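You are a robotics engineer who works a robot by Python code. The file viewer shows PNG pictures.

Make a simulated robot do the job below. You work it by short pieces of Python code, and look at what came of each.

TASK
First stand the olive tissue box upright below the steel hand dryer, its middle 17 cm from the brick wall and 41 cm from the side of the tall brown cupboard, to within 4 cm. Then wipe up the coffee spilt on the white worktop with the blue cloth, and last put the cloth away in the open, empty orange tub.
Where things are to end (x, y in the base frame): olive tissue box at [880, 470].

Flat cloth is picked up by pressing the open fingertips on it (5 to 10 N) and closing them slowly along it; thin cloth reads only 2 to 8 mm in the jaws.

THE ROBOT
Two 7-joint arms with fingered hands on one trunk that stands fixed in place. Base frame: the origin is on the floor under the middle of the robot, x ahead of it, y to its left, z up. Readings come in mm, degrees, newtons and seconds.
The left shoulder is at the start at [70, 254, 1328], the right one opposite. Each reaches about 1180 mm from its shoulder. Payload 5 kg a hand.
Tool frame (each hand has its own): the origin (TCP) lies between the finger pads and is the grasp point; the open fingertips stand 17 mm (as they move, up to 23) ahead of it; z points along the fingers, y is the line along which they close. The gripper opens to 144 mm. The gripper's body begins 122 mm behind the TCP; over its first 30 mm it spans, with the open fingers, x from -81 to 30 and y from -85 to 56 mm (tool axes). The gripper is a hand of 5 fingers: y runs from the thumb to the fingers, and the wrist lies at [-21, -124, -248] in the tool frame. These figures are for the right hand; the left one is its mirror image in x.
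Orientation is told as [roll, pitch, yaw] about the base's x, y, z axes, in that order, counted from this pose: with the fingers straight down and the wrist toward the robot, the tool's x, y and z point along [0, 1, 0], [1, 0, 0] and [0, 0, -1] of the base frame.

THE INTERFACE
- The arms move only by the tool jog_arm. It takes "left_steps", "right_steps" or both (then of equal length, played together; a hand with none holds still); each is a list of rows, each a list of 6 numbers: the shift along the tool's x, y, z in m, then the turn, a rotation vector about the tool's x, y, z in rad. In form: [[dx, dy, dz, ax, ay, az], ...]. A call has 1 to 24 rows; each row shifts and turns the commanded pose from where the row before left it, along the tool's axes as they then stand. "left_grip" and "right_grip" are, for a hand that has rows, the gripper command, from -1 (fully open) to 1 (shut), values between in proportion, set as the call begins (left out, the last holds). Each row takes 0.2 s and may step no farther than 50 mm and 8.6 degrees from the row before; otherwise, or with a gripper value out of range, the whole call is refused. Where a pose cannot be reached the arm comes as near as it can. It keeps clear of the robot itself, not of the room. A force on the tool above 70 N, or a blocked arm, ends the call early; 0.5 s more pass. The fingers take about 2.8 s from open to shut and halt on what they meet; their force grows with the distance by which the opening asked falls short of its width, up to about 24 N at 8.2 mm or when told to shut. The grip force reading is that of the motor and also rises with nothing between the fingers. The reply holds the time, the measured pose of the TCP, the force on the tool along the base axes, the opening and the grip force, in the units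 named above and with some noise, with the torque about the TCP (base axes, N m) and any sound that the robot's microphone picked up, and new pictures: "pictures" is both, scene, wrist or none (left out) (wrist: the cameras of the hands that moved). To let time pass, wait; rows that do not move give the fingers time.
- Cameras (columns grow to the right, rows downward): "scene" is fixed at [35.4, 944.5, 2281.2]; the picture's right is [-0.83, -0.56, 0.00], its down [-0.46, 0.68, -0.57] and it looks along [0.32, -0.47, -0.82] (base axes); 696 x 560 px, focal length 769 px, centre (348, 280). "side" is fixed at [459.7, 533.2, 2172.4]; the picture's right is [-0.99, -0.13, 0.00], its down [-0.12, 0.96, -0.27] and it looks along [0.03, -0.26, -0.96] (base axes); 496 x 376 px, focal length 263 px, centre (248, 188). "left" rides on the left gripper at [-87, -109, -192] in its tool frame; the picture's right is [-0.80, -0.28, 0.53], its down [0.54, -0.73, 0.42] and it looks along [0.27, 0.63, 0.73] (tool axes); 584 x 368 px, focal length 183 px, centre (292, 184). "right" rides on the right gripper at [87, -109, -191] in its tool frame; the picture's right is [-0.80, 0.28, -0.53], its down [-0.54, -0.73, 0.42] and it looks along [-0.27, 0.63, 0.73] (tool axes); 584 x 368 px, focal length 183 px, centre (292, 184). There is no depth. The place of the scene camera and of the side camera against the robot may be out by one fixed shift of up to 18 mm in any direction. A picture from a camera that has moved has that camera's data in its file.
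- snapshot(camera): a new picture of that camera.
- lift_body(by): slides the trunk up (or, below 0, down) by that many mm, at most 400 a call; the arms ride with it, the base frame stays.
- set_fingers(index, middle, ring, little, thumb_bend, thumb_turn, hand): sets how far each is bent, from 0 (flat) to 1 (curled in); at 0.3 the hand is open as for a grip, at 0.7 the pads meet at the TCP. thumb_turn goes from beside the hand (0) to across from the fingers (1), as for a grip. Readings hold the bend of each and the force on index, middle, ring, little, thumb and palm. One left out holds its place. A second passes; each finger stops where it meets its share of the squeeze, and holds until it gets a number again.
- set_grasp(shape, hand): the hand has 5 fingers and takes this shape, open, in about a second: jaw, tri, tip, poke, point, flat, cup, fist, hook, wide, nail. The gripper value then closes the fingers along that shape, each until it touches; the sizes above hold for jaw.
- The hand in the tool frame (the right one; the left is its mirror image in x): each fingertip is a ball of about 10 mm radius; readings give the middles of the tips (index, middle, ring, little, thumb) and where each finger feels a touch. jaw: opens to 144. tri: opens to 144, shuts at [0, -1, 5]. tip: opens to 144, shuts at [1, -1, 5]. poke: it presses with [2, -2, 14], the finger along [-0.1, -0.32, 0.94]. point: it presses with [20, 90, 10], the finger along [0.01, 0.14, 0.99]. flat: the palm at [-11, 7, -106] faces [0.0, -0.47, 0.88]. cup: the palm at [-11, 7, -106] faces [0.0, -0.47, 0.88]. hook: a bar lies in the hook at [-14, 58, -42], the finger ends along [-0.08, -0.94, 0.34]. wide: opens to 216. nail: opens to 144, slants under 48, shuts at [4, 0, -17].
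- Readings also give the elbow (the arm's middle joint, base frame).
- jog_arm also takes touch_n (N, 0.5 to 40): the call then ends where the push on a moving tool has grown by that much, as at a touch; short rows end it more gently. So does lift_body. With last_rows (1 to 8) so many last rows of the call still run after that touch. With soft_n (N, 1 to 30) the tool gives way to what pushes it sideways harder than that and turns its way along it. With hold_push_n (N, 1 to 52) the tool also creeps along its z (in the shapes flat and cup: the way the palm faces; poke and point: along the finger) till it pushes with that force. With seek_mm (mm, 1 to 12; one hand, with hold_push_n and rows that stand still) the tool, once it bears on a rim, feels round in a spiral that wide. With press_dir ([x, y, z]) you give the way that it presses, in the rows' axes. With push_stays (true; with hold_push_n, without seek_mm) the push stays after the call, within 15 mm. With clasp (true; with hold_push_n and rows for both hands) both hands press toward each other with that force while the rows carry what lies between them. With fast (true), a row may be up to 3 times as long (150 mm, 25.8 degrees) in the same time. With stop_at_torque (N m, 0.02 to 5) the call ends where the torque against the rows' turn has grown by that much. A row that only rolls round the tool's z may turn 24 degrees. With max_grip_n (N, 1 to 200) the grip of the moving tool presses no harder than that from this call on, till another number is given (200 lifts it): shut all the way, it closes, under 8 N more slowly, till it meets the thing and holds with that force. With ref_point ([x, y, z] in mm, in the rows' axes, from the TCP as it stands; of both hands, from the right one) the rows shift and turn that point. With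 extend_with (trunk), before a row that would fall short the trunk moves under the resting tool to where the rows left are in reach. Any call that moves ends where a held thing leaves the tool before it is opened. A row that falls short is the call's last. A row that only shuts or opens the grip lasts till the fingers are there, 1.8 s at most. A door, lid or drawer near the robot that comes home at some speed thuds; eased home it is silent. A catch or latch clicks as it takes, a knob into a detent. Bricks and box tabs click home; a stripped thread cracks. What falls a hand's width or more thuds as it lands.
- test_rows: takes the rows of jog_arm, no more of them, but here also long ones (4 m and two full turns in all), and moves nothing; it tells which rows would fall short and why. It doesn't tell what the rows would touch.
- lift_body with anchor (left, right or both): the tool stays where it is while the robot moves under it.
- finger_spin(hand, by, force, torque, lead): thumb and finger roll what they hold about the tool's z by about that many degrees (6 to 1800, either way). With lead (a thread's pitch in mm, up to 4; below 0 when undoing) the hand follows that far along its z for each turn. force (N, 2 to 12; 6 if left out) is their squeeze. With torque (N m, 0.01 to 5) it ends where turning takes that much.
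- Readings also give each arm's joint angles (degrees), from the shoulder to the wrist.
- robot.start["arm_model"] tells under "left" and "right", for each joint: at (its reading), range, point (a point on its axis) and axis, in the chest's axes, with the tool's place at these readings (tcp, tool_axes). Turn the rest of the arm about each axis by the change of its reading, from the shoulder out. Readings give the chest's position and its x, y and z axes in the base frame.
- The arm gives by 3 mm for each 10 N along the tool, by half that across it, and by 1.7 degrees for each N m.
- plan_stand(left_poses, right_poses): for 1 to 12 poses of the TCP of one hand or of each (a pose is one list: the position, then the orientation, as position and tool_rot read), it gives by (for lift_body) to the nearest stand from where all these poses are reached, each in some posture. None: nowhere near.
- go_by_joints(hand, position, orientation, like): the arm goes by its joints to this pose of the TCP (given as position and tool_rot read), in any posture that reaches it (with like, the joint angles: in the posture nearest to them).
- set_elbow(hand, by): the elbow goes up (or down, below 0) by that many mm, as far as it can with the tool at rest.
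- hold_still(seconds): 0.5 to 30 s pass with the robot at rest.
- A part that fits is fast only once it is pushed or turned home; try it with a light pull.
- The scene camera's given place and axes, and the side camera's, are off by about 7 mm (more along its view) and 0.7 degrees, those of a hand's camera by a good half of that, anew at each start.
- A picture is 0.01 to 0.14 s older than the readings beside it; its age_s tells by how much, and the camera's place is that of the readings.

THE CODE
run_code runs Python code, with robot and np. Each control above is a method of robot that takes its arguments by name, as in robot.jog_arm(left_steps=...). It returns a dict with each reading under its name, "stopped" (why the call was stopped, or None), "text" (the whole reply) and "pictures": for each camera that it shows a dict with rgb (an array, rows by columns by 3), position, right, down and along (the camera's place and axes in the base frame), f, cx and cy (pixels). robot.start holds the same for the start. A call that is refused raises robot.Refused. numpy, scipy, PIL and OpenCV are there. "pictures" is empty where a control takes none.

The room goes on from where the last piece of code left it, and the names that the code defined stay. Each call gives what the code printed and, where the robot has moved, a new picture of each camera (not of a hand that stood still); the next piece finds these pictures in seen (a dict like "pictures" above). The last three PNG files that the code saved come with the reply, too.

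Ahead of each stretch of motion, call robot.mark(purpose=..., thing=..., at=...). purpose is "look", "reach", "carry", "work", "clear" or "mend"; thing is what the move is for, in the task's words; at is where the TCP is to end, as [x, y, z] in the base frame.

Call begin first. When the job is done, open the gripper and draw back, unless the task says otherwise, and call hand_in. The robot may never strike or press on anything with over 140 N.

Request:
begin()

```text
The code runs in /workdir/runs/start0.
time: 0.0
left_position: [649.1, 525.1, 1310.3]
left_tool_rot: [0.0, 0.1, 0.0]
left_force: [1.0, 1.3, 0.3]
left_torque: [-0.03, 0.01, -0.01]
left_width: 143.8
left_grasp_force: 0.0
left_shape: jaw
left_bend: [0.3, 0.3, 0.3, 0.3, 0.3, 0.97]
left_finger forces: [0.0, 0.0, 0.0, 0.1, 0.0, 0.0]
left_fingertips: [[-8.6, 81.0, 5.3], [16.6, 82.4, 6.5], [39.0, 82.9, 0.2], [61.2, 80.0, -25.7], [-0.1, -83.1, 3.0]]
left_joint angles: [54.1, 60.7, -6.6, 108.9, 66.1, -109.5, 20.8]
left_elbow: [277.2, 662.1, 1218.6]
right_position: [864.5, -79.2, 1180.4]
right_tool_rot: [-0.2, 0.1, 0.0]
right_force: [-0.4, 0.1, 0.7]
right_torque: [0.01, 0.01, 0.01]
right_width: 143.6
right_grasp_force: 0.1
right_shape: jaw
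right_bend: [0.3, 0.3, 0.3, 0.3, 0.3, 0.97]
right_finger forces: [0.0, 0.0, 0.1, 0.0, 0.0, 0.0]
right_fingertips: [[9.1, 80.6, 4.3], [-15.8, 82.3, 5.7], [-39.2, 83.4, -0.2], [-61.1, 79.9, -26.0], [0.9, -82.6, 3.2]]
right_joint angles: [63.3, 11.3, -32.9, 90.0, 23.6, -105.8, 33.6]
right_elbow: [495.0, -326.4, 1148.6]
trunk travel left (down, up): [-425.0, 515.0]
chest position: [8.5, 2.8, 1326.9]
chest axes: [[1.0, -0.0002, -0.0059], [0.0002, 1.0, -0.0021], [0.0059, 0.0021, 1.0]]
at 0 s; pictures: scene, right, left, side
```

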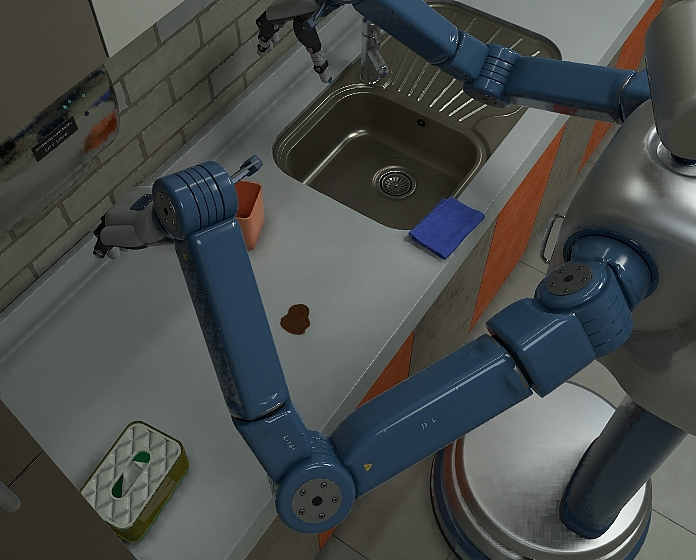

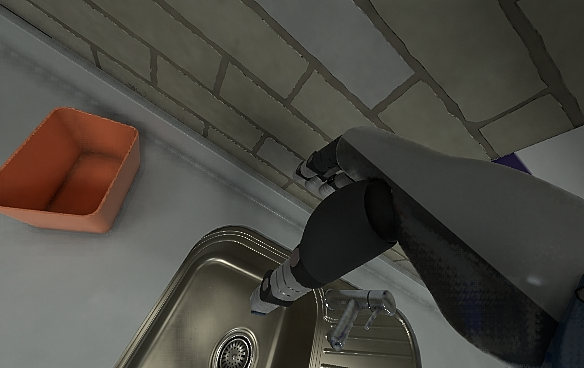

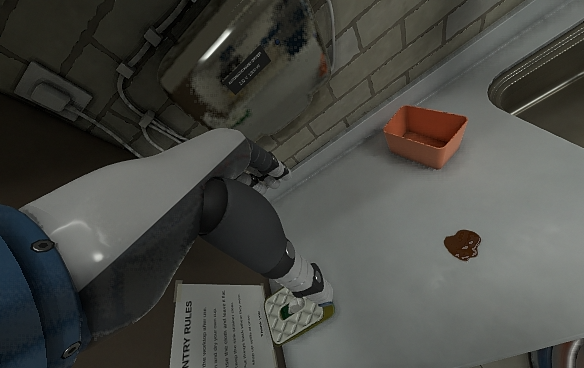

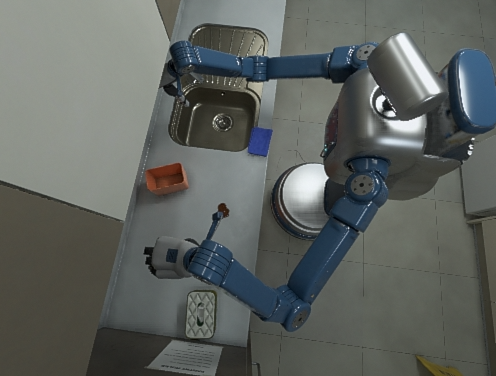

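```python
from PIL import Image
import numpy as np, json
S=robot.start
print(S.keys())
for k,p in S['pictures'].items():
    print(k,{a:(np.round(b,4).tolist() if a!='rgb' else b.shape) for a,b in p.items() if not isinstance(b,str)})
print(S['arm_model'])
def crop(p,box,s,name,gain=1.0):
    im=Image.fromarray(np.clip(p['rgb'].astype(float)*gain,0,255).astype(np.uint8)).crop(box)
    im=im.resize((im.width*s,im.height*s),Image.BICUBIC); im.save(name)
P=S['pictures']
crop(P['scene'],(0,0,696,560),2,'a.png',1.4)
crop(P['side'],(80,0,330,376),4,'b.png',1.4)
crop(P['left'],(0,0,584,368),3,'c.png',1.4)
```

```text
dict_keys(['stopped', 'text', 'time', 'left_position', 'left_tool_rot', 'left_force', 'left_torque', 'left_width', 'left_grasp_force', 'left_shape', 'left_bend', 'left_finger forces', 'left_fingertips', 'left_joint angles', 'left_elbow', 'right_position', 'right_tool_rot', 'right_force', 'right_torque', 'right_width', 'right_grasp_force', 'right_shape', 'right_bend', 'right_finger forces', 'right_fingertips', 'right_joint angles', 'right_elbow', 'trunk travel left (down, up)', 'chest position', 'chest axes', 'pictures', 'arm_model'])
scene {'position': [35.4, 944.5, 2281.2], 'right': [-0.8289, -0.5594, 0.0], 'down': [-0.4601, 0.6817, -0.5689], 'along': [0.3182, -0.4715, -0.8224], 'f': 769.3, 'cx': 348.0, 'cy': 280.0, 'age_s': 0.038, 'rgb': (560, 696, 3)}
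right {'position': [754.7, 8.1, 1372.6], 'right': [0.2832, -0.7957, 0.5354], 'down': [-0.7262, -0.5426, -0.4221], 'along': [0.6264, -0.2693, -0.7316], 'f': 182.7, 'cx': 292.0, 'cy': 184.0, 'age_s': 0.027, 'rgb': (368, 584, 3)}
left {'position': [540.4, 438.4, 1502.3], 'right': [-0.2854, -0.797, -0.5322], 'down': [-0.7269, 0.542, -0.4217], 'along': [0.6246, 0.2665, -0.7341], 'f': 182.7, 'cx': 292.0, 'cy': 184.0, 'age_s': 0.049, 'rgb': (368, 584, 3)}
side {'position': [459.7, 533.2, 2172.4], 'right': [-0.9918, -0.1277, 0.0], 'down': [-0.1231, 0.9561, -0.2658], 'along': [0.034, -0.2636, -0.964], 'f': 263.1, 'cx': 248.0, 'cy': 188.0, 'age_s': 0.041, 'rgb': (376, 496, 3)}
{'left': {'at': [54.12, 60.68, -6.63, 108.92, 66.09, -109.49, 20.81], 'range': [[-66.0, 170.0], [-23.0, 147.0], [-147.0, 147.0], [2.0, 144.0], [-164.0, 164.0], [-115.0, 115.0], [-172.0, 172.0]], 'point': [[62.1, 168.8, 1.2], [62.1, 250.9, 1.4], [118.1, 373.4, -38.3], [271.8, 657.2, -104.6], [360.9, 638.8, 5.2], [506.2, 539.6, 240.5], [539.7, 539.7, 196.9]], 'axis': [[0.0, -1.0, -0.0021], [0.5813, -0.0017, 0.8137], [-0.3984, -0.8725, 0.2828], [0.6376, -0.4851, -0.5985], [-0.4945, 0.3379, -0.8008], [-0.2816, -0.9339, -0.2202], [-0.6102, -0.0028, 0.7922]], 'slides': [False, False, False, False, False, False, False], 'tcp': [633.1, 519.1, -6.5], 'tool_axes': [[0.0001, 1.0, 0.0036], [0.9999, -0.0002, 0.0106], [0.0106, 0.0036, -0.9999]]}, 'right': {'at': [63.27, 11.26, -32.89, 89.98, 23.64, -105.79, 33.63], 'range': [[-66.0, 170.0], [-23.0, 147.0], [-147.0, 147.0], [2.0, 144.0], [-164.0, 164.0], [-115.0, 115.0], [-172.0, 172.0]], 'point': [[62.1, -174.5, 0.4], [62.2, -256.6, 0.3], [185.5, -283.9, -61.0], [489.8, -328.9, -179.1], [585.4, -262.3, -96.9], [723.0, -106.3, 110.5], [756.6, -106.2, 67.0]], 'axis': [[0.0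, -1.0, -0.0021], [-0.4445, 0.0019, -0.8958], [0.8785, -0.1944, -0.4363], [0.0945, -0.8247, 0.5576], [0.4685, 0.5311, 0.706], [0.4387, -0.8335, 0.3358], [0.6104, 0.0022, -0.7921]], 'slides': [False, False, False, False, False, False, False], 'tcp': [850.0, -84.3, -136.3], 'tool_axes': [[-0.0001, 1.0, 0.0027], [0.9999, 0.0, 0.0108], [0.0108, 0.0027, -0.9999]]}}
at 0 s; pictures: a.png, b.png, c.png
```

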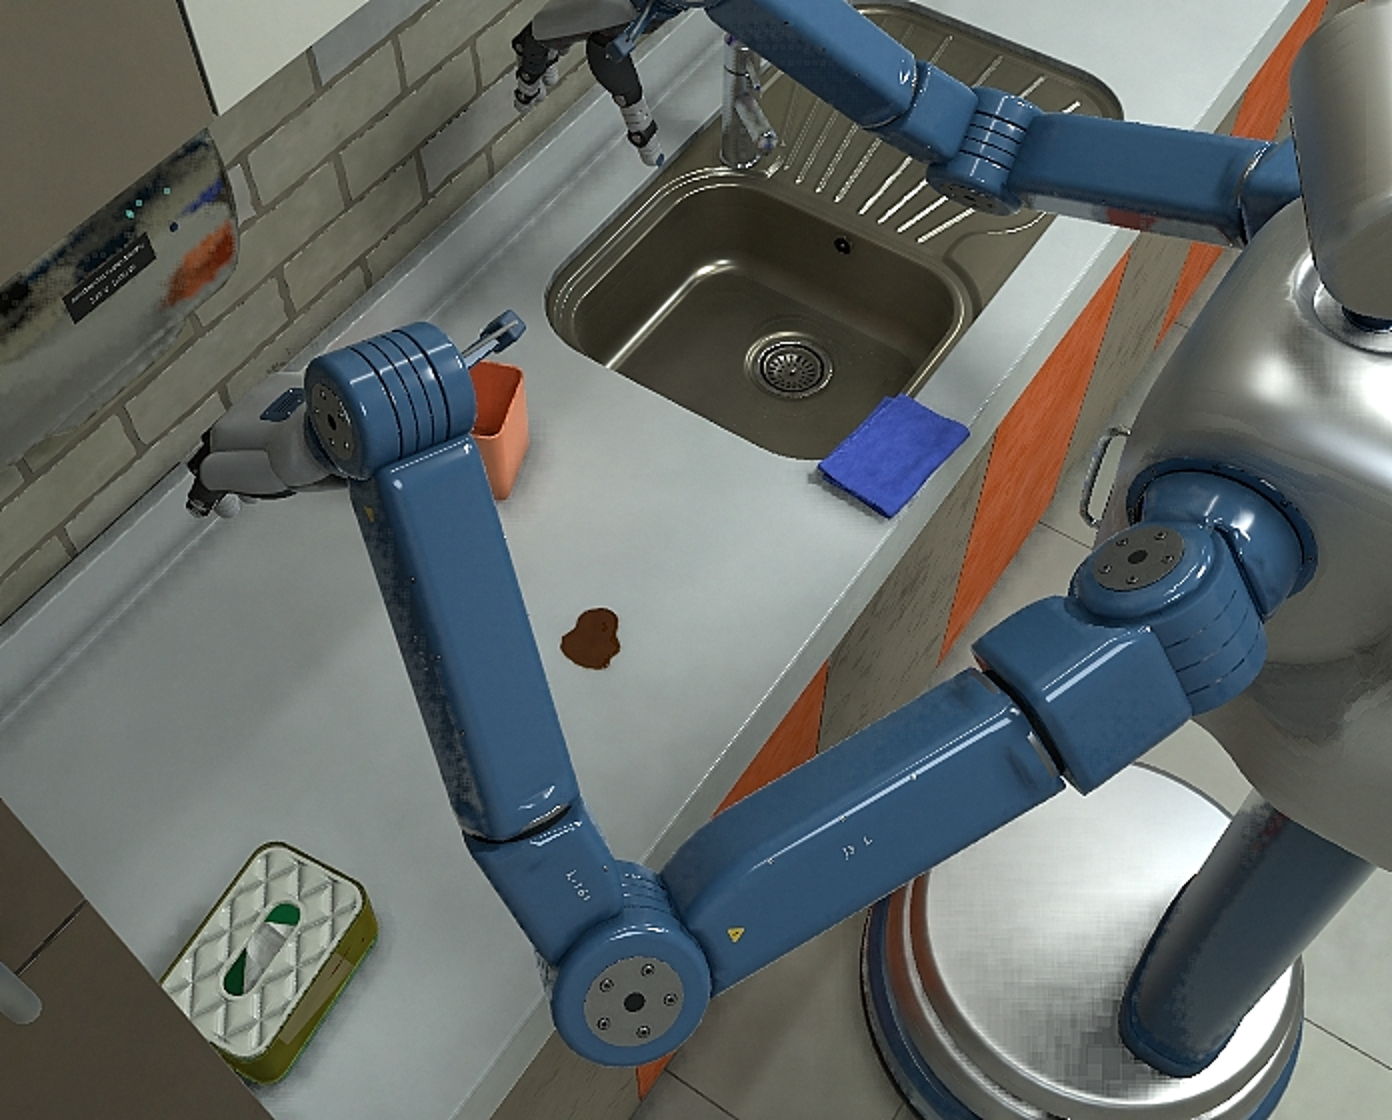

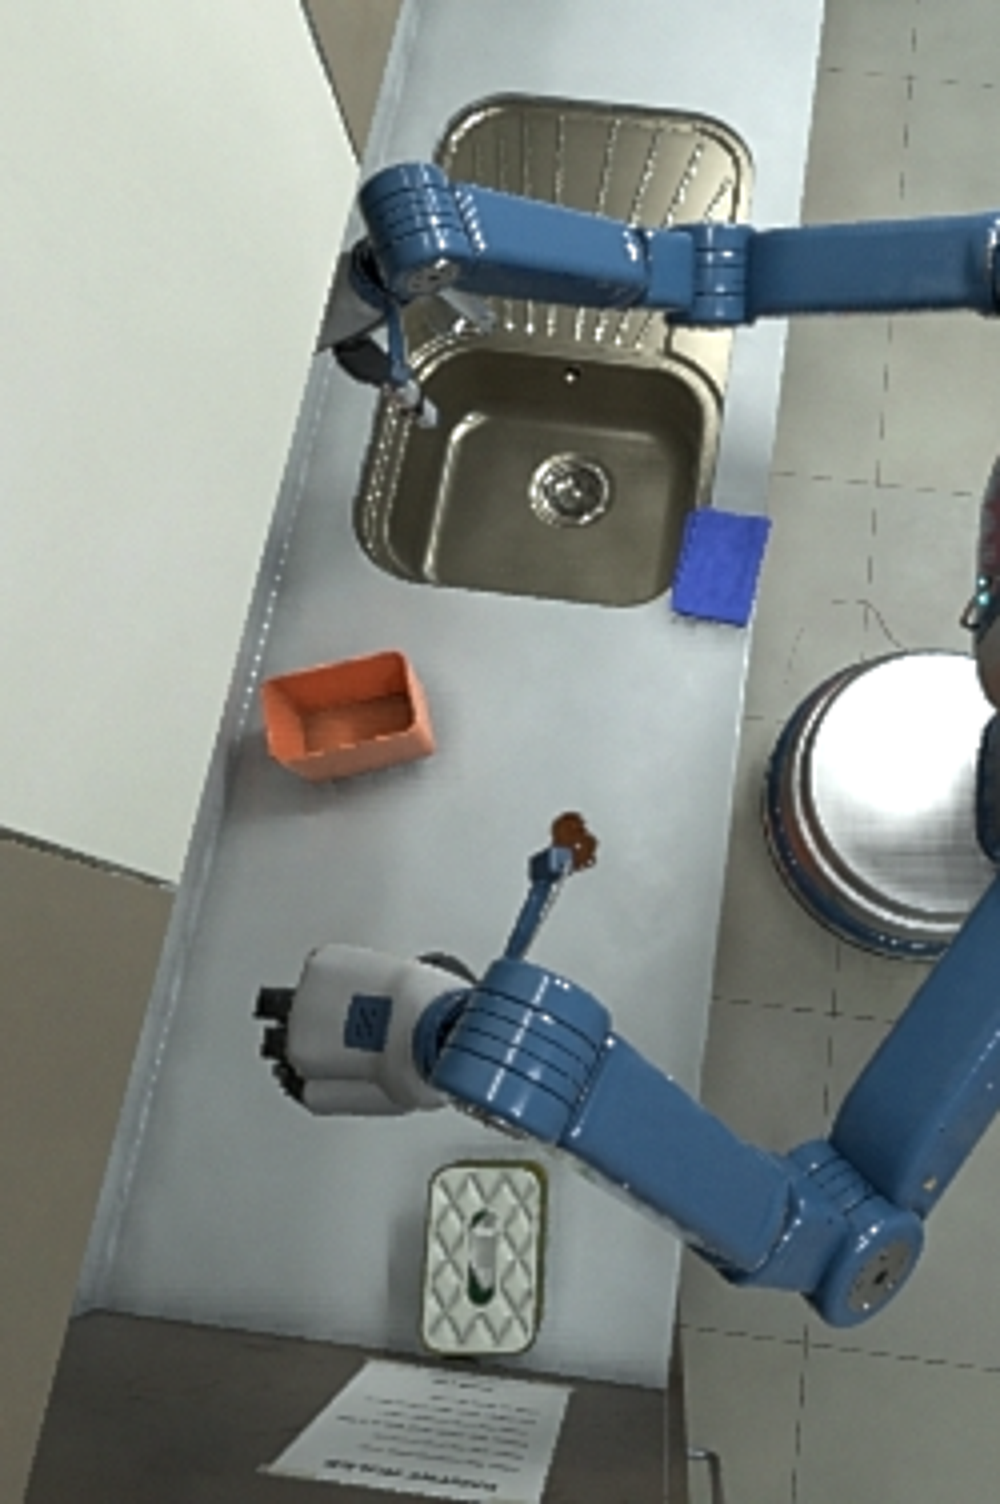

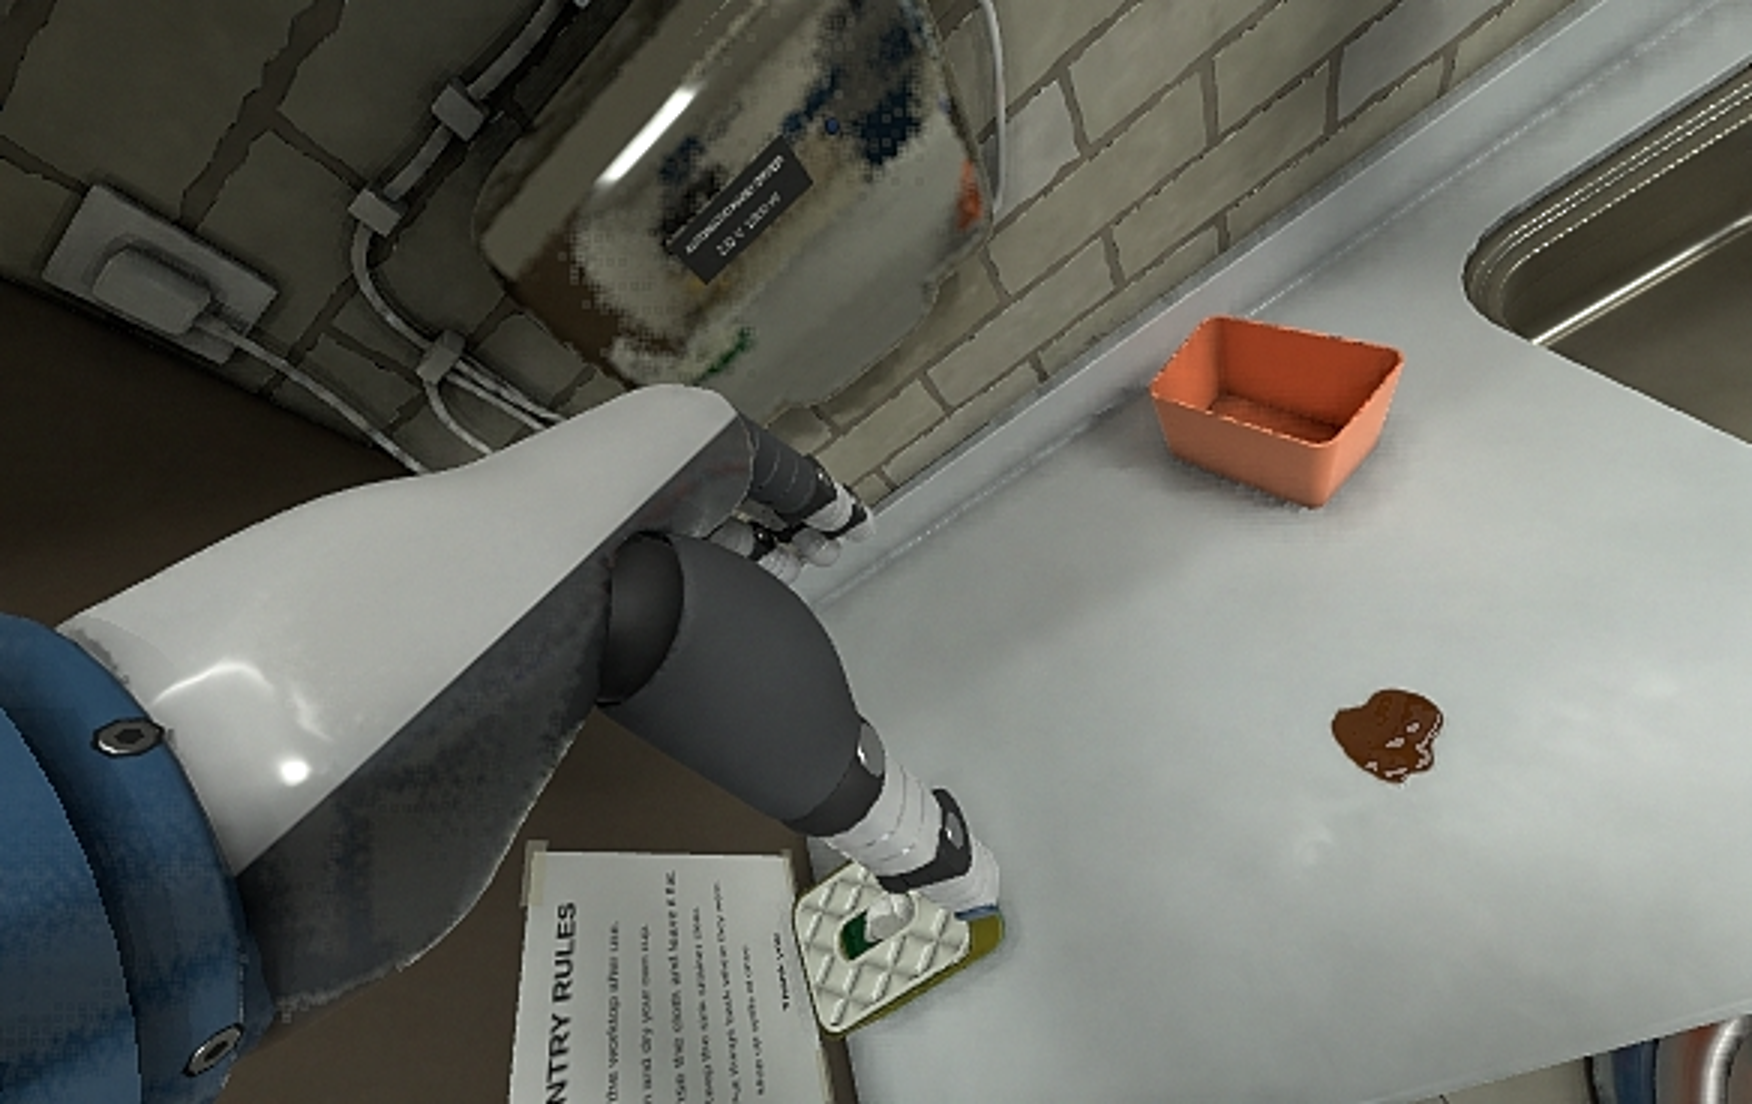

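```python
from PIL import ImageDraw
def ray(p,u,v):
    d=np.array(p['along'])+np.array(p['right'])*(u-p['cx'])/p['f']+np.array(p['down'])*(v-p['cy'])/p['f']
    return np.array(p['position'],float),d/np.linalg.norm(d)
def onz(p,u,v,z):
    o,d=ray(p,u,v); return o+d*(z-o[2])/d[2]
def proj(p,X):
    q=np.array(X,float)-np.array(p['position']); z=q@np.array(p['along'])
    return np.array([p['cx']+p['f']*(q@np.array(p['right']))/z,p['cy']+p['f']*(q@np.array(p['down']))/z])
def tri(*obs):
    A=np.zeros((3,3));b=np.zeros(3)
    for p,u,v in obs:
        o,d=ray(p,u,v);M=np.eye(3)-np.outer(d,d);A+=M;b+=M@o
    X=np.linalg.solve(A,b)
    return X.round(1),[np.round(proj(p,X)-[u,v],1).tolist() for p,u,v in obs]
def zoom(p,box,s,gain=1.3,step=10):
    im=Image.fromarray(np.clip(p['rgb'].astype(float)*gain,0,255).astype(np.uint8)).crop(box)
    im=im.resize((im.width*s,im.height*s),Image.BICUBIC); d=ImageDraw.Draw(im)
    for u in range(-(-box[0]//step)*step,box[2],step):
        d.line([((u-box[0])*s,0),((u-box[0])*s,8)],fill='yellow'); d.text(((u-box[0])*s+2,8),str(u),fill='yellow')
    for v in range(-(-box[1]//step)*step,box[3],step):
        d.line([(0,(v-box[1])*s),(8,(v-box[1])*s)],fill='yellow'); d.text((10,(v-box[1])*s-4),str(v),fill='yellow')
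    return im
def sheet(ims,name):
    W=sum(i.width for i in ims);H=max(i.height for i in ims);o=Image.new('RGB',(W,H));x=0
    for i in ims:o.paste(i,(x,0));x+=i.width
    o.save(name)
sheet([zoom(P['scene'],(70,410,200,550),6),zoom(P['side'],(175,280,230,350),10),zoom(P['left'],(255,275,345,355),7)],'a.png')
sheet([zoom(P['scene'],(395,185,495,270),8),zoom(P['side'],(235,115,285,170),12)],'b.png')
sheet([zoom(P['side'],(135,150,200,205),8),zoom(P['left'],(375,95,475,180),6),zoom(P['right'],(0,95,150,245),4)],'c.png')
print(tri((P['scene'],295.5,319),(P['left'],463,245),(P['side'],223.5,210)))
```

```text
(array([595.3, 314.9, 932.8]), [[-1.8, 0.0], [-2.9, -2.9], [2.2, -0.2]])
at 0 s; pictures: a.png, b.png, c.png
```

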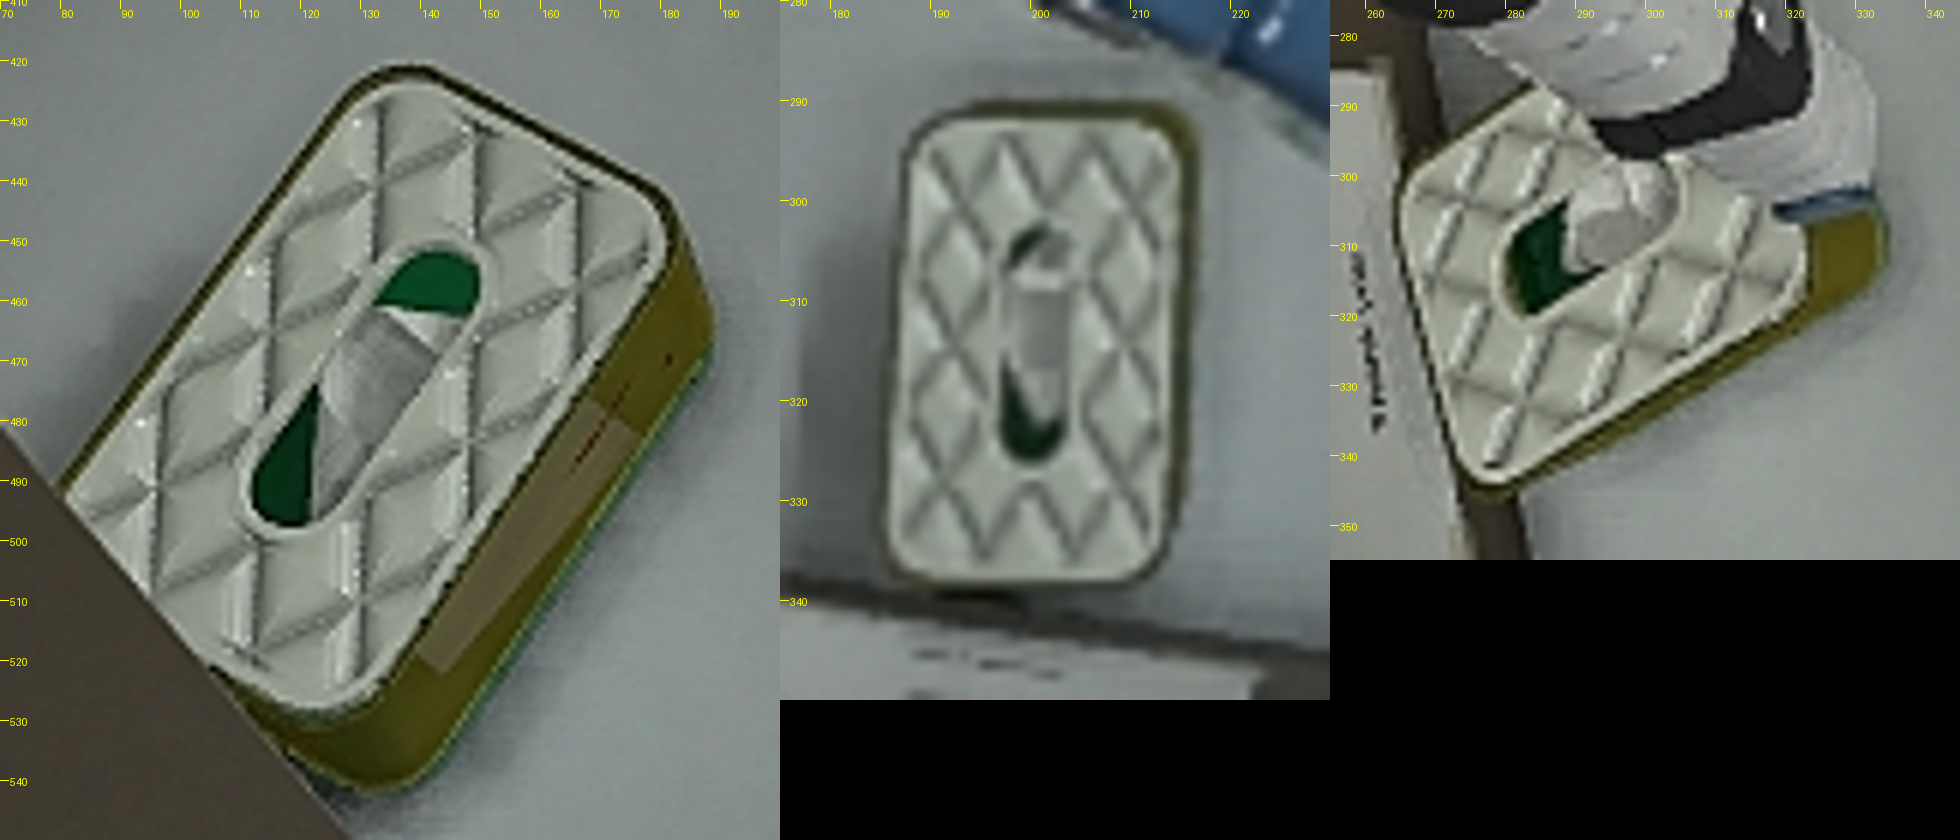

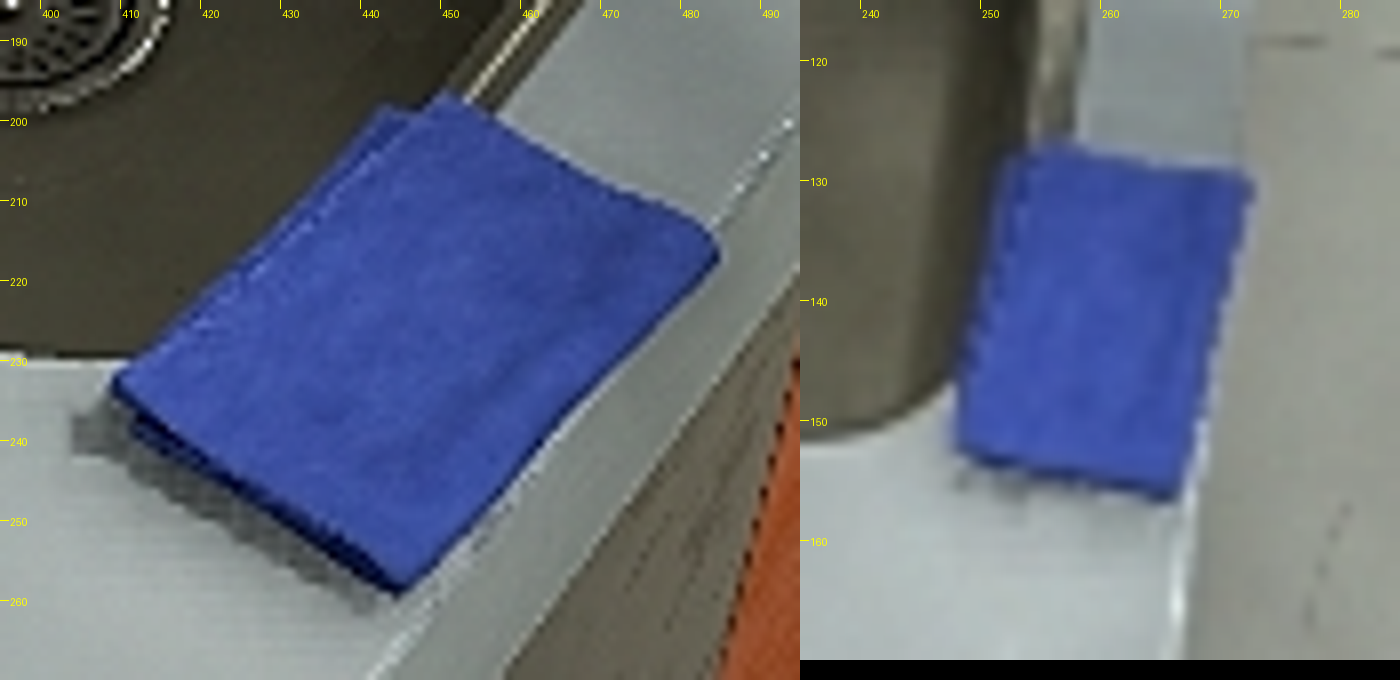

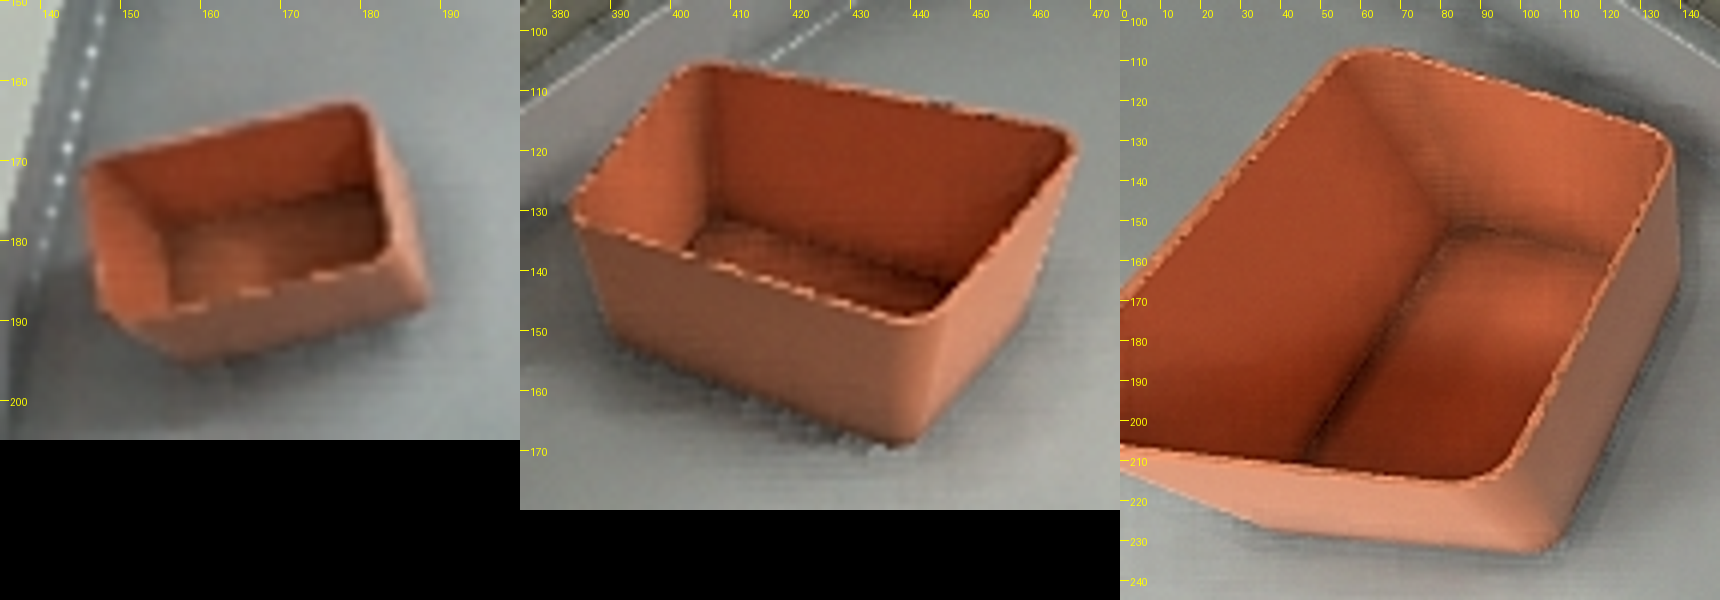

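```python
from scipy.spatial.transform import Rotation as Rot
from scipy.optimize import least_squares
import cv2
def blob(p,box,fn):
    a=p['rgb'][box[1]:box[3],box[0]:box[2]].astype(float); m=fn(a)
    ys,xs=np.nonzero(m); return xs.mean()+box[0]+.5,ys.mean()+box[1]+.5,m.sum()
brown=lambda a:(a[...,0]>a[...,2]*1.6+5)&(a[...,0]>a[...,1]*1.2)
print(blob(P['scene'],(270,295,320,345),brown),blob(P['left'],(435,220,490,270),brown))
sheet([zoom(P['scene'],(270,295,320,345),10),zoom(P['left'],(435,220,490,270),10),zoom(P['side'],(205,195,240,225),14,step=5)],'a.png')
sheet([zoom(P['scene'],(225,170,280,260),8),zoom(P['scene'],(245,0,345,95),8),zoom(P['scene'],(360,160,430,210),8)],'b.png')
sheet([zoom(P['side'],(200,105,245,140),12,step=5),zoom(P['right'],(205,290,285,368),8),zoom(P['side'],(135,230,185,290),8)],'c.png')
print(tri((P['side'],145.5,170),(P['left'],403,105),(P['right'],139,129)))
print(tri((P['side'],180,162.5),(P['left'],468,117),(P['right'],94,215)))
print(tri((P['side'],147.5,190),(P['left'],383,131),(P['right'],60,105)))
print(tri((P['side'],184,182),(P['left'],442,149)))
print('slot',tri((P['side'],200,326),(P['left'],280.5,317.5),(P['scene'],115,496.5)))
```

```text
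(np.float64(296.4640062597809), np.float64(319.8035993740219), np.int64(639)) (np.float64(462.3969957081545), np.float64(244.04935622317598), np.int64(699))
(array([ 966.3,  193.6, 1022.6]), [[3.1, 0.4], [-2.4, -0.3], [4.6, -2.5]])
(array([ 813.5,  135.6, 1027.5]), [[3.3, -0.2], [-2.6, -0.7], [4.8, -6.8]])
(array([ 930.3,  285. , 1023. ]), [[4.3, 0.3], [-3.3, -1.2], [7.5, -2.7]])
(array([798.5, 211.1, 983.8]), [[1.5, -1.1], [-4.4, 0.0]])
slot (array([609. , 803.7, 995.4]), [[3.0, -1.8], [-3.1, -4.5], [-0.6, 2.3]])
at 0 s; pictures: a.png, b.png, c.png
```

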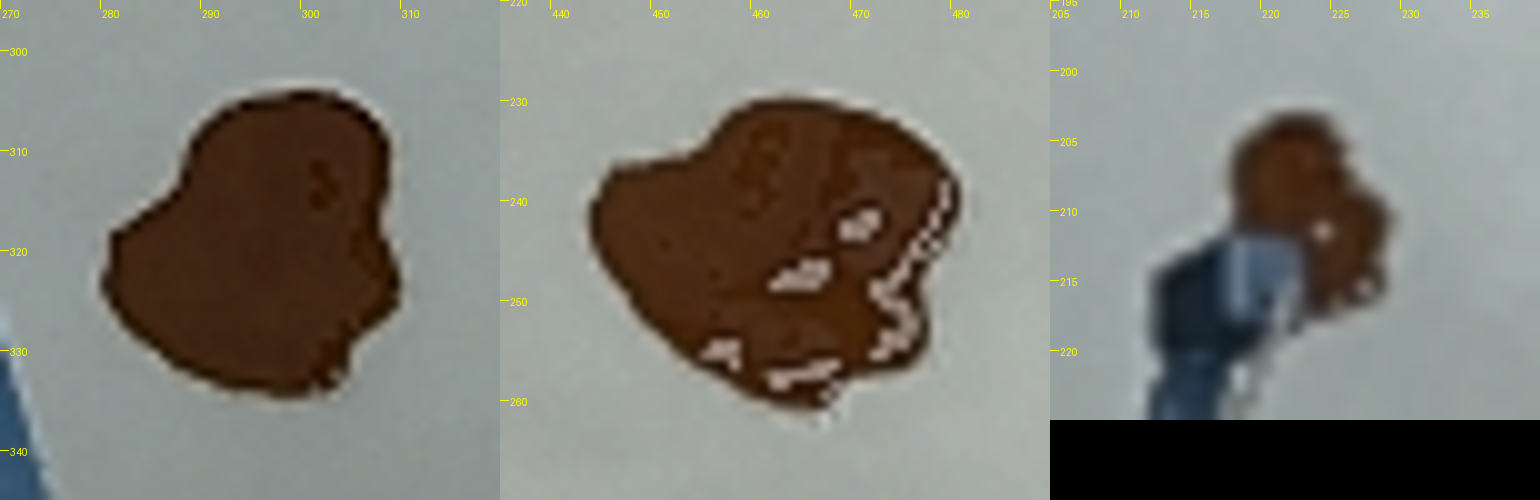

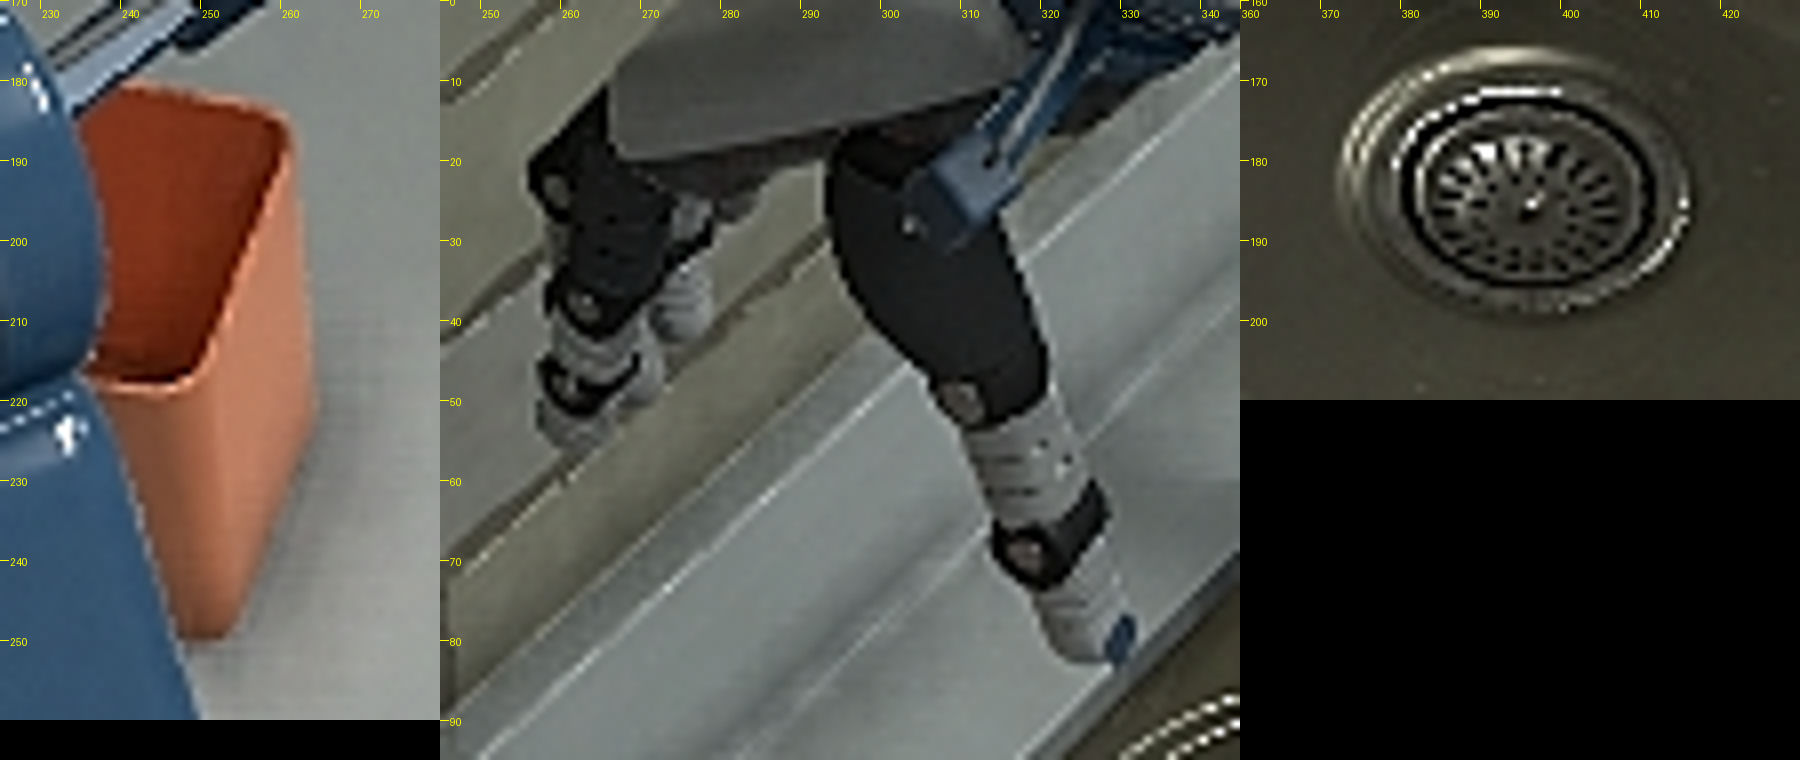

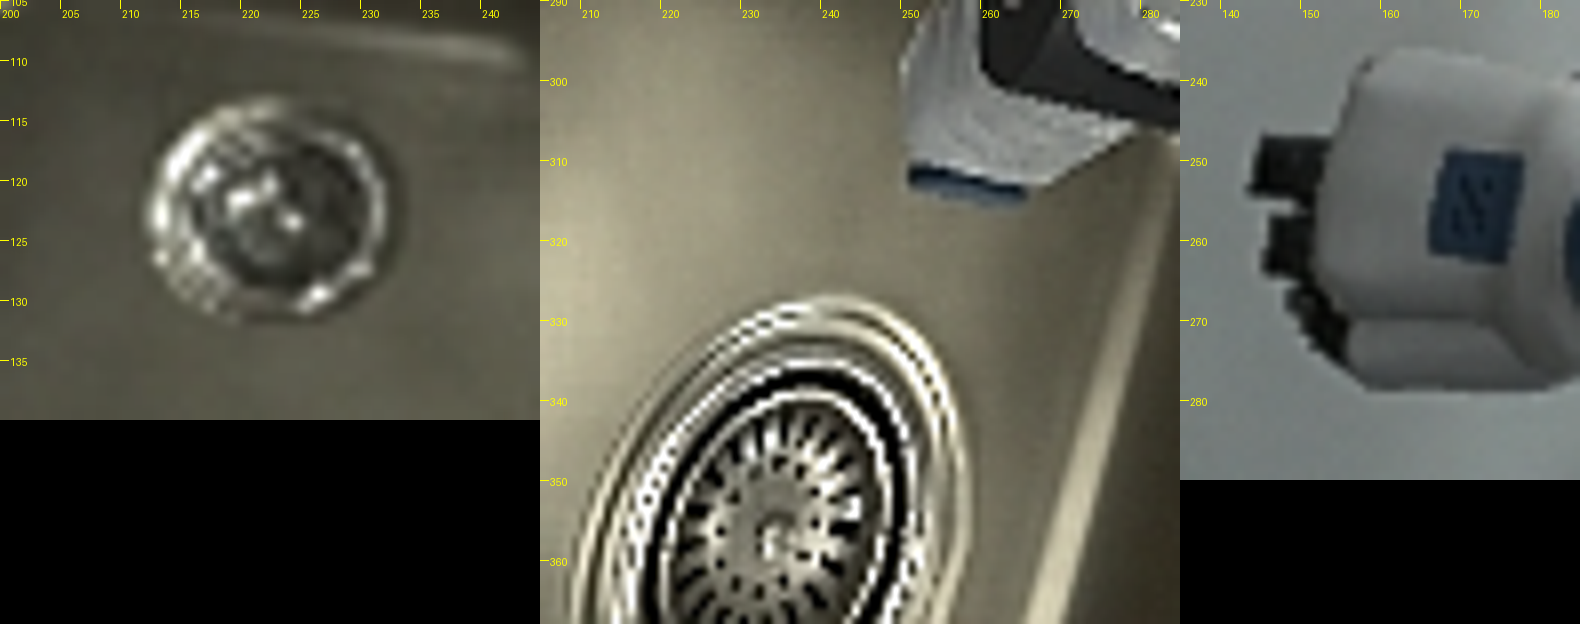

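```python
R0=np.array([[0,1,0],[1,0,0],[0,0,-1.]]).T
def Rm(rpy): return Rot.from_euler('xyz',rpy,degrees=True).as_matrix()@R0
def tips(r,h): return np.array(r[h+'_position'])+np.array(r[h+'_fingertips'])@Rm(r[h+'_tool_rot']).T
def adj(p,dt,dr):
    q=dict(p);Rr=Rot.from_rotvec(np.radians(dr)).as_matrix()
    q['position']=np.array(p['position'])+dt
    for k in('right','down','along'):q[k]=Rr@np.array(p[k])
    return q
tr=tips(S,'right');tl=tips(S,'left')
known=[('scene',tr[4],(325.5,77.5)),('scene',tr[0],(262,51)),('scene',tr[2],(275,38)),
       ('scene',np.array(P['right']['position']),(307,26)),('side',np.array(P['left']['position']),(216,216))]
for c,X,uv in known: print(c,proj(P[c],X).round(1),uv)
print([proj(P['scene'],t).round(1) for t in tl],[proj(P['left'],t).round(1) for t in tl],[proj(P['right'],t).round(1) for t in tr],proj(P['side'],tr[4]))
pts={'spill':{'scene':(296.4,319.8),'left':(463,244.5),'side':(223,210.7)},
'sp1':{'scene':(287.5,314),'left':(455,235.5)},
'sp2':{'scene':(307.7,318),'left':(477,248.5),'side':(226.3,207.5)},
'tubA':{'side':(145.8,170.3),'left':(403.5,105.5),'right':(137,130)},
'tubB':{'side':(179.8,163),'left':(467,118),'right':(93,213),'scene':(260.5,185.5)},
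'tubC':{'side':(183.5,182),'left':(442,148.3),'scene':(248.5,217.5)},
'tubD':{'side':(148,189.3),'left':(384,130.5),'right':(59,107.5)},
'tubCb':{'side':(188,187.5),'left':(438.5,169.3),'scene':(252,249.7)},
'drain':{'side':(222.7,122.5),'right':(234.5,357),'scene':(396,185)},
'slot':{'side':(200,326),'left':(280.5,317.5),'scene':(115,496.5)},
'bc':{'side':(212,337),'left':(277,344),'scene':(121,528)},
'cl1':{'side':(266.5,156),'scene':(445,258)},'cl2':{'side':(272.7,130),'scene':(485,216.5)},'cl3':{'side':(248,152.5),'scene':(409,232.5)},
}
cams=['scene','side','left','right'];names=list(pts)
def unpack(x):
    sh=x[:3];C={}
    for i,c in enumerate(cams):
        C[c]=adj(P[c],x[3+6*i:6+6*i]+(sh if i<2 else 0),x[6+6*i:9+6*i])
    return C,dict(zip(names,x[27:].reshape(-1,3)))
def res(x):
    C,X=unpack(x);r=list(x[:3]/8)
    for i,c in enumerate(cams):
        r+=list(x[3+6*i:6+6*i]/(5 if i<2 else 2.5))+list(x[6+6*i:9+6*i]/(.45 if i<2 else .3))
    for n in names:
        for c,uv in pts[n].items(): r+=list((proj(C[c],X[n])-uv)/0.8)
    for c,Xk,uv in known: r+=list((proj(C[c],Xk)-uv)/(2))
    r+=[(X['sp1'][2]-X['spill'][2])/1,(X['sp2'][2]-X['spill'][2])/1,(X['tubCb'][2]-X['spill'][2])/4]+[(X[k][2]-X['tubB'][2])/1.5 for k in('tubA','tubC','tubD')]
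    return np.array(r)
x0=np.r_[np.zeros(27),np.concatenate([tri(*[(P[c],*uv) for c,uv in pts[n].items()])[0] for n in names])]
sol=least_squares(res,x0,loss='soft_l1');C,X=unpack(sol.x)
print(sol.cost,sol.x[:3].round(1),sol.x[3:27].reshape(4,6).round(2))
for n in names: print(n,X[n].round(1),{c:(proj(C[c],X[n])-uv).round(1).tolist() for c,uv in pts[n].items()})
```

```text
scene [326.   84.9] (325.5, 77.5)
scene [262.5  59.1] (262, 51)
scene [274.6  45. ] (275, 38)
scene [308.7  34.5] (307, 26)
side [221.5 218.3] (216, 216)
[array([136.9, 244.9]), array([125.4, 255.5]), array([114.2, 262.5]), array([101. , 263.1]), array([212.8, 295.7])] [array([284.7, 176.1]), array([272.6, 184.5]), array([259.4, 190.2]), array([237.6, 192.6]), array([319.5, 294.9])] [array([299. , 175.8]), array([311., 184.]), array([324.5, 189.8]), array([346. , 192.3]), array([264. , 293.3])] [191.84868465 104.32010046]
10.458223080988356 [-8.   1.5 -8.8] [[-1.88  0.53 -1.91 -0.09  0.16  0.46]
 [-0.46  0.05 -0.53 -0.33  0.6  -0.25]
 [-0.32  0.56  0.47  0.17  0.13 -0.32]
 [-0.19  0.26 -1.34  0.07 -0.02 -0.04]]
spill [588.4 309.8 903.6] {'scene': [-0.2, 0.0], 'left': [0.1, 0.2], 'side': [-0.3, -0.3]}
sp1 [612.2 308.7 903.6] {'scene': [-0.1, -0.0], 'left': [0.1, 0.1]}
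sp2 [571.4 293.1 903.6] {'scene': [-0.2, 0.2], 'left': [0.1, -0.2], 'side': [0.4, -0.0]}
tubA [ 950.5  193.1 1025.6] {'side': [-0.1, 0.1], 'left': [0.0, 0.1], 'right': [0.0, 0.1]}
tubB [ 805.2  136.9 1025.4] {'side': [-0.2, -0.2], 'left': [-0.1, -0.1], 'right': [-0.2, 0.1], 'scene': [-0.1, -0.7]}
tubC [ 770.   223.1 1025.5] {'side': [0.0, -0.5], 'left': [0.3, 0.1], 'scene': [-0.4, 0.2]}
tubD [ 913.9  280.2 1025.9] {'side': [1.3, 0.4], 'left': [-0.3, 0.1], 'right': [0.2, 0.0]}
tubCb [778.2 218.7 903.6] {'side': [-0.4, 0.2], 'left': [0.1, 0.1], 'scene': [0.1, -0.0]}
drain [ 683.2 -243.7  752.2] {'side': [0.2, 0.2], 'right': [-0.2, -0.3], 'scene': [0.3, -0.2]}
slot [597.9 805.3 985.8] {'side': [0.5, 0.1], 'left': [0.2, 0.0], 'scene': [-0.2, -0.1]}
bc [548.7 837.8 988.5] {'side': [-0.8, -0.2], 'left': [-1.6, -0.4], 'scene': [1.1, 0.3]}
cl1 [408.3   9.3 923.9] {'side': [-0.0, 0.0], 'scene': [0.0, -0.0]}
cl2 [ 391.2 -137.3  930.2] {'side': [0.1, -0.1], 'scene': [-0.0, 0.0]}
cl3 [501.5  11.  947.5] {'side': [0.2, -0.2], 'scene': [-0.1, 0.0]}
at 0 s; pictures: none, as the robot has not moved
```

```python
def ortho(p,z,xr,yr,s=2,gain=1.3,step=50):
    xs=np.arange(xr[1],xr[0],-1/s);ys=np.arange(yr[1],yr[0],-1/s)
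    XX,YY=np.meshgrid(xs,ys,indexing='ij');Q=np.stack([XX,YY,np.full_like(XX,z)],-1)-np.array(p['position'])
    d=Q@np.array(p['along']);u=p['cx']+p['f']*(Q@np.array(p['right']))/d-.5;v=p['cy']+p['f']*(Q@np.array(p['down']))/d-.5
    u[d<=0]=-9
    a=cv2.remap(p['rgb'],u.astype(np.float32),v.astype(np.float32),cv2.INTER_CUBIC)
    im=Image.fromarray(np.clip(a.astype(float)*gain,0,255).astype(np.uint8));D=ImageDraw.Draw(im,'RGBA')
    for x in range(-(-xr[0]//step)*step,xr[1],step):
        D.line([(0,(xr[1]-x)*s),(im.width,(xr[1]-x)*s)],fill=(255,255,0,70));D.text((2,(xr[1]-x)*s),str(x),fill='yellow')
    for y in range(-(-yr[0]//step)*step,yr[1],step):
        D.line([((yr[1]-y)*s,0),((yr[1]-y)*s,im.height)],fill=(255,255,0,70));D.text(((yr[1]-y)*s+2,2),str(y),fill='yellow')
    return im
sheet([ortho(C[c],986,(480,720),(620,900),2.2) for c in('scene','side','left')],'a.png')
sheet([ortho(C[c],903,(330,1120),(-250,950),0.8,step=100) for c in('scene','side')],'b.png')
sheet([ortho(C[c],918,(350,560),(-180,70),3.5) for c in('scene','side')],'c.png')
```

```text
at 0 s; pictures: a.png, b.png, c.png
```

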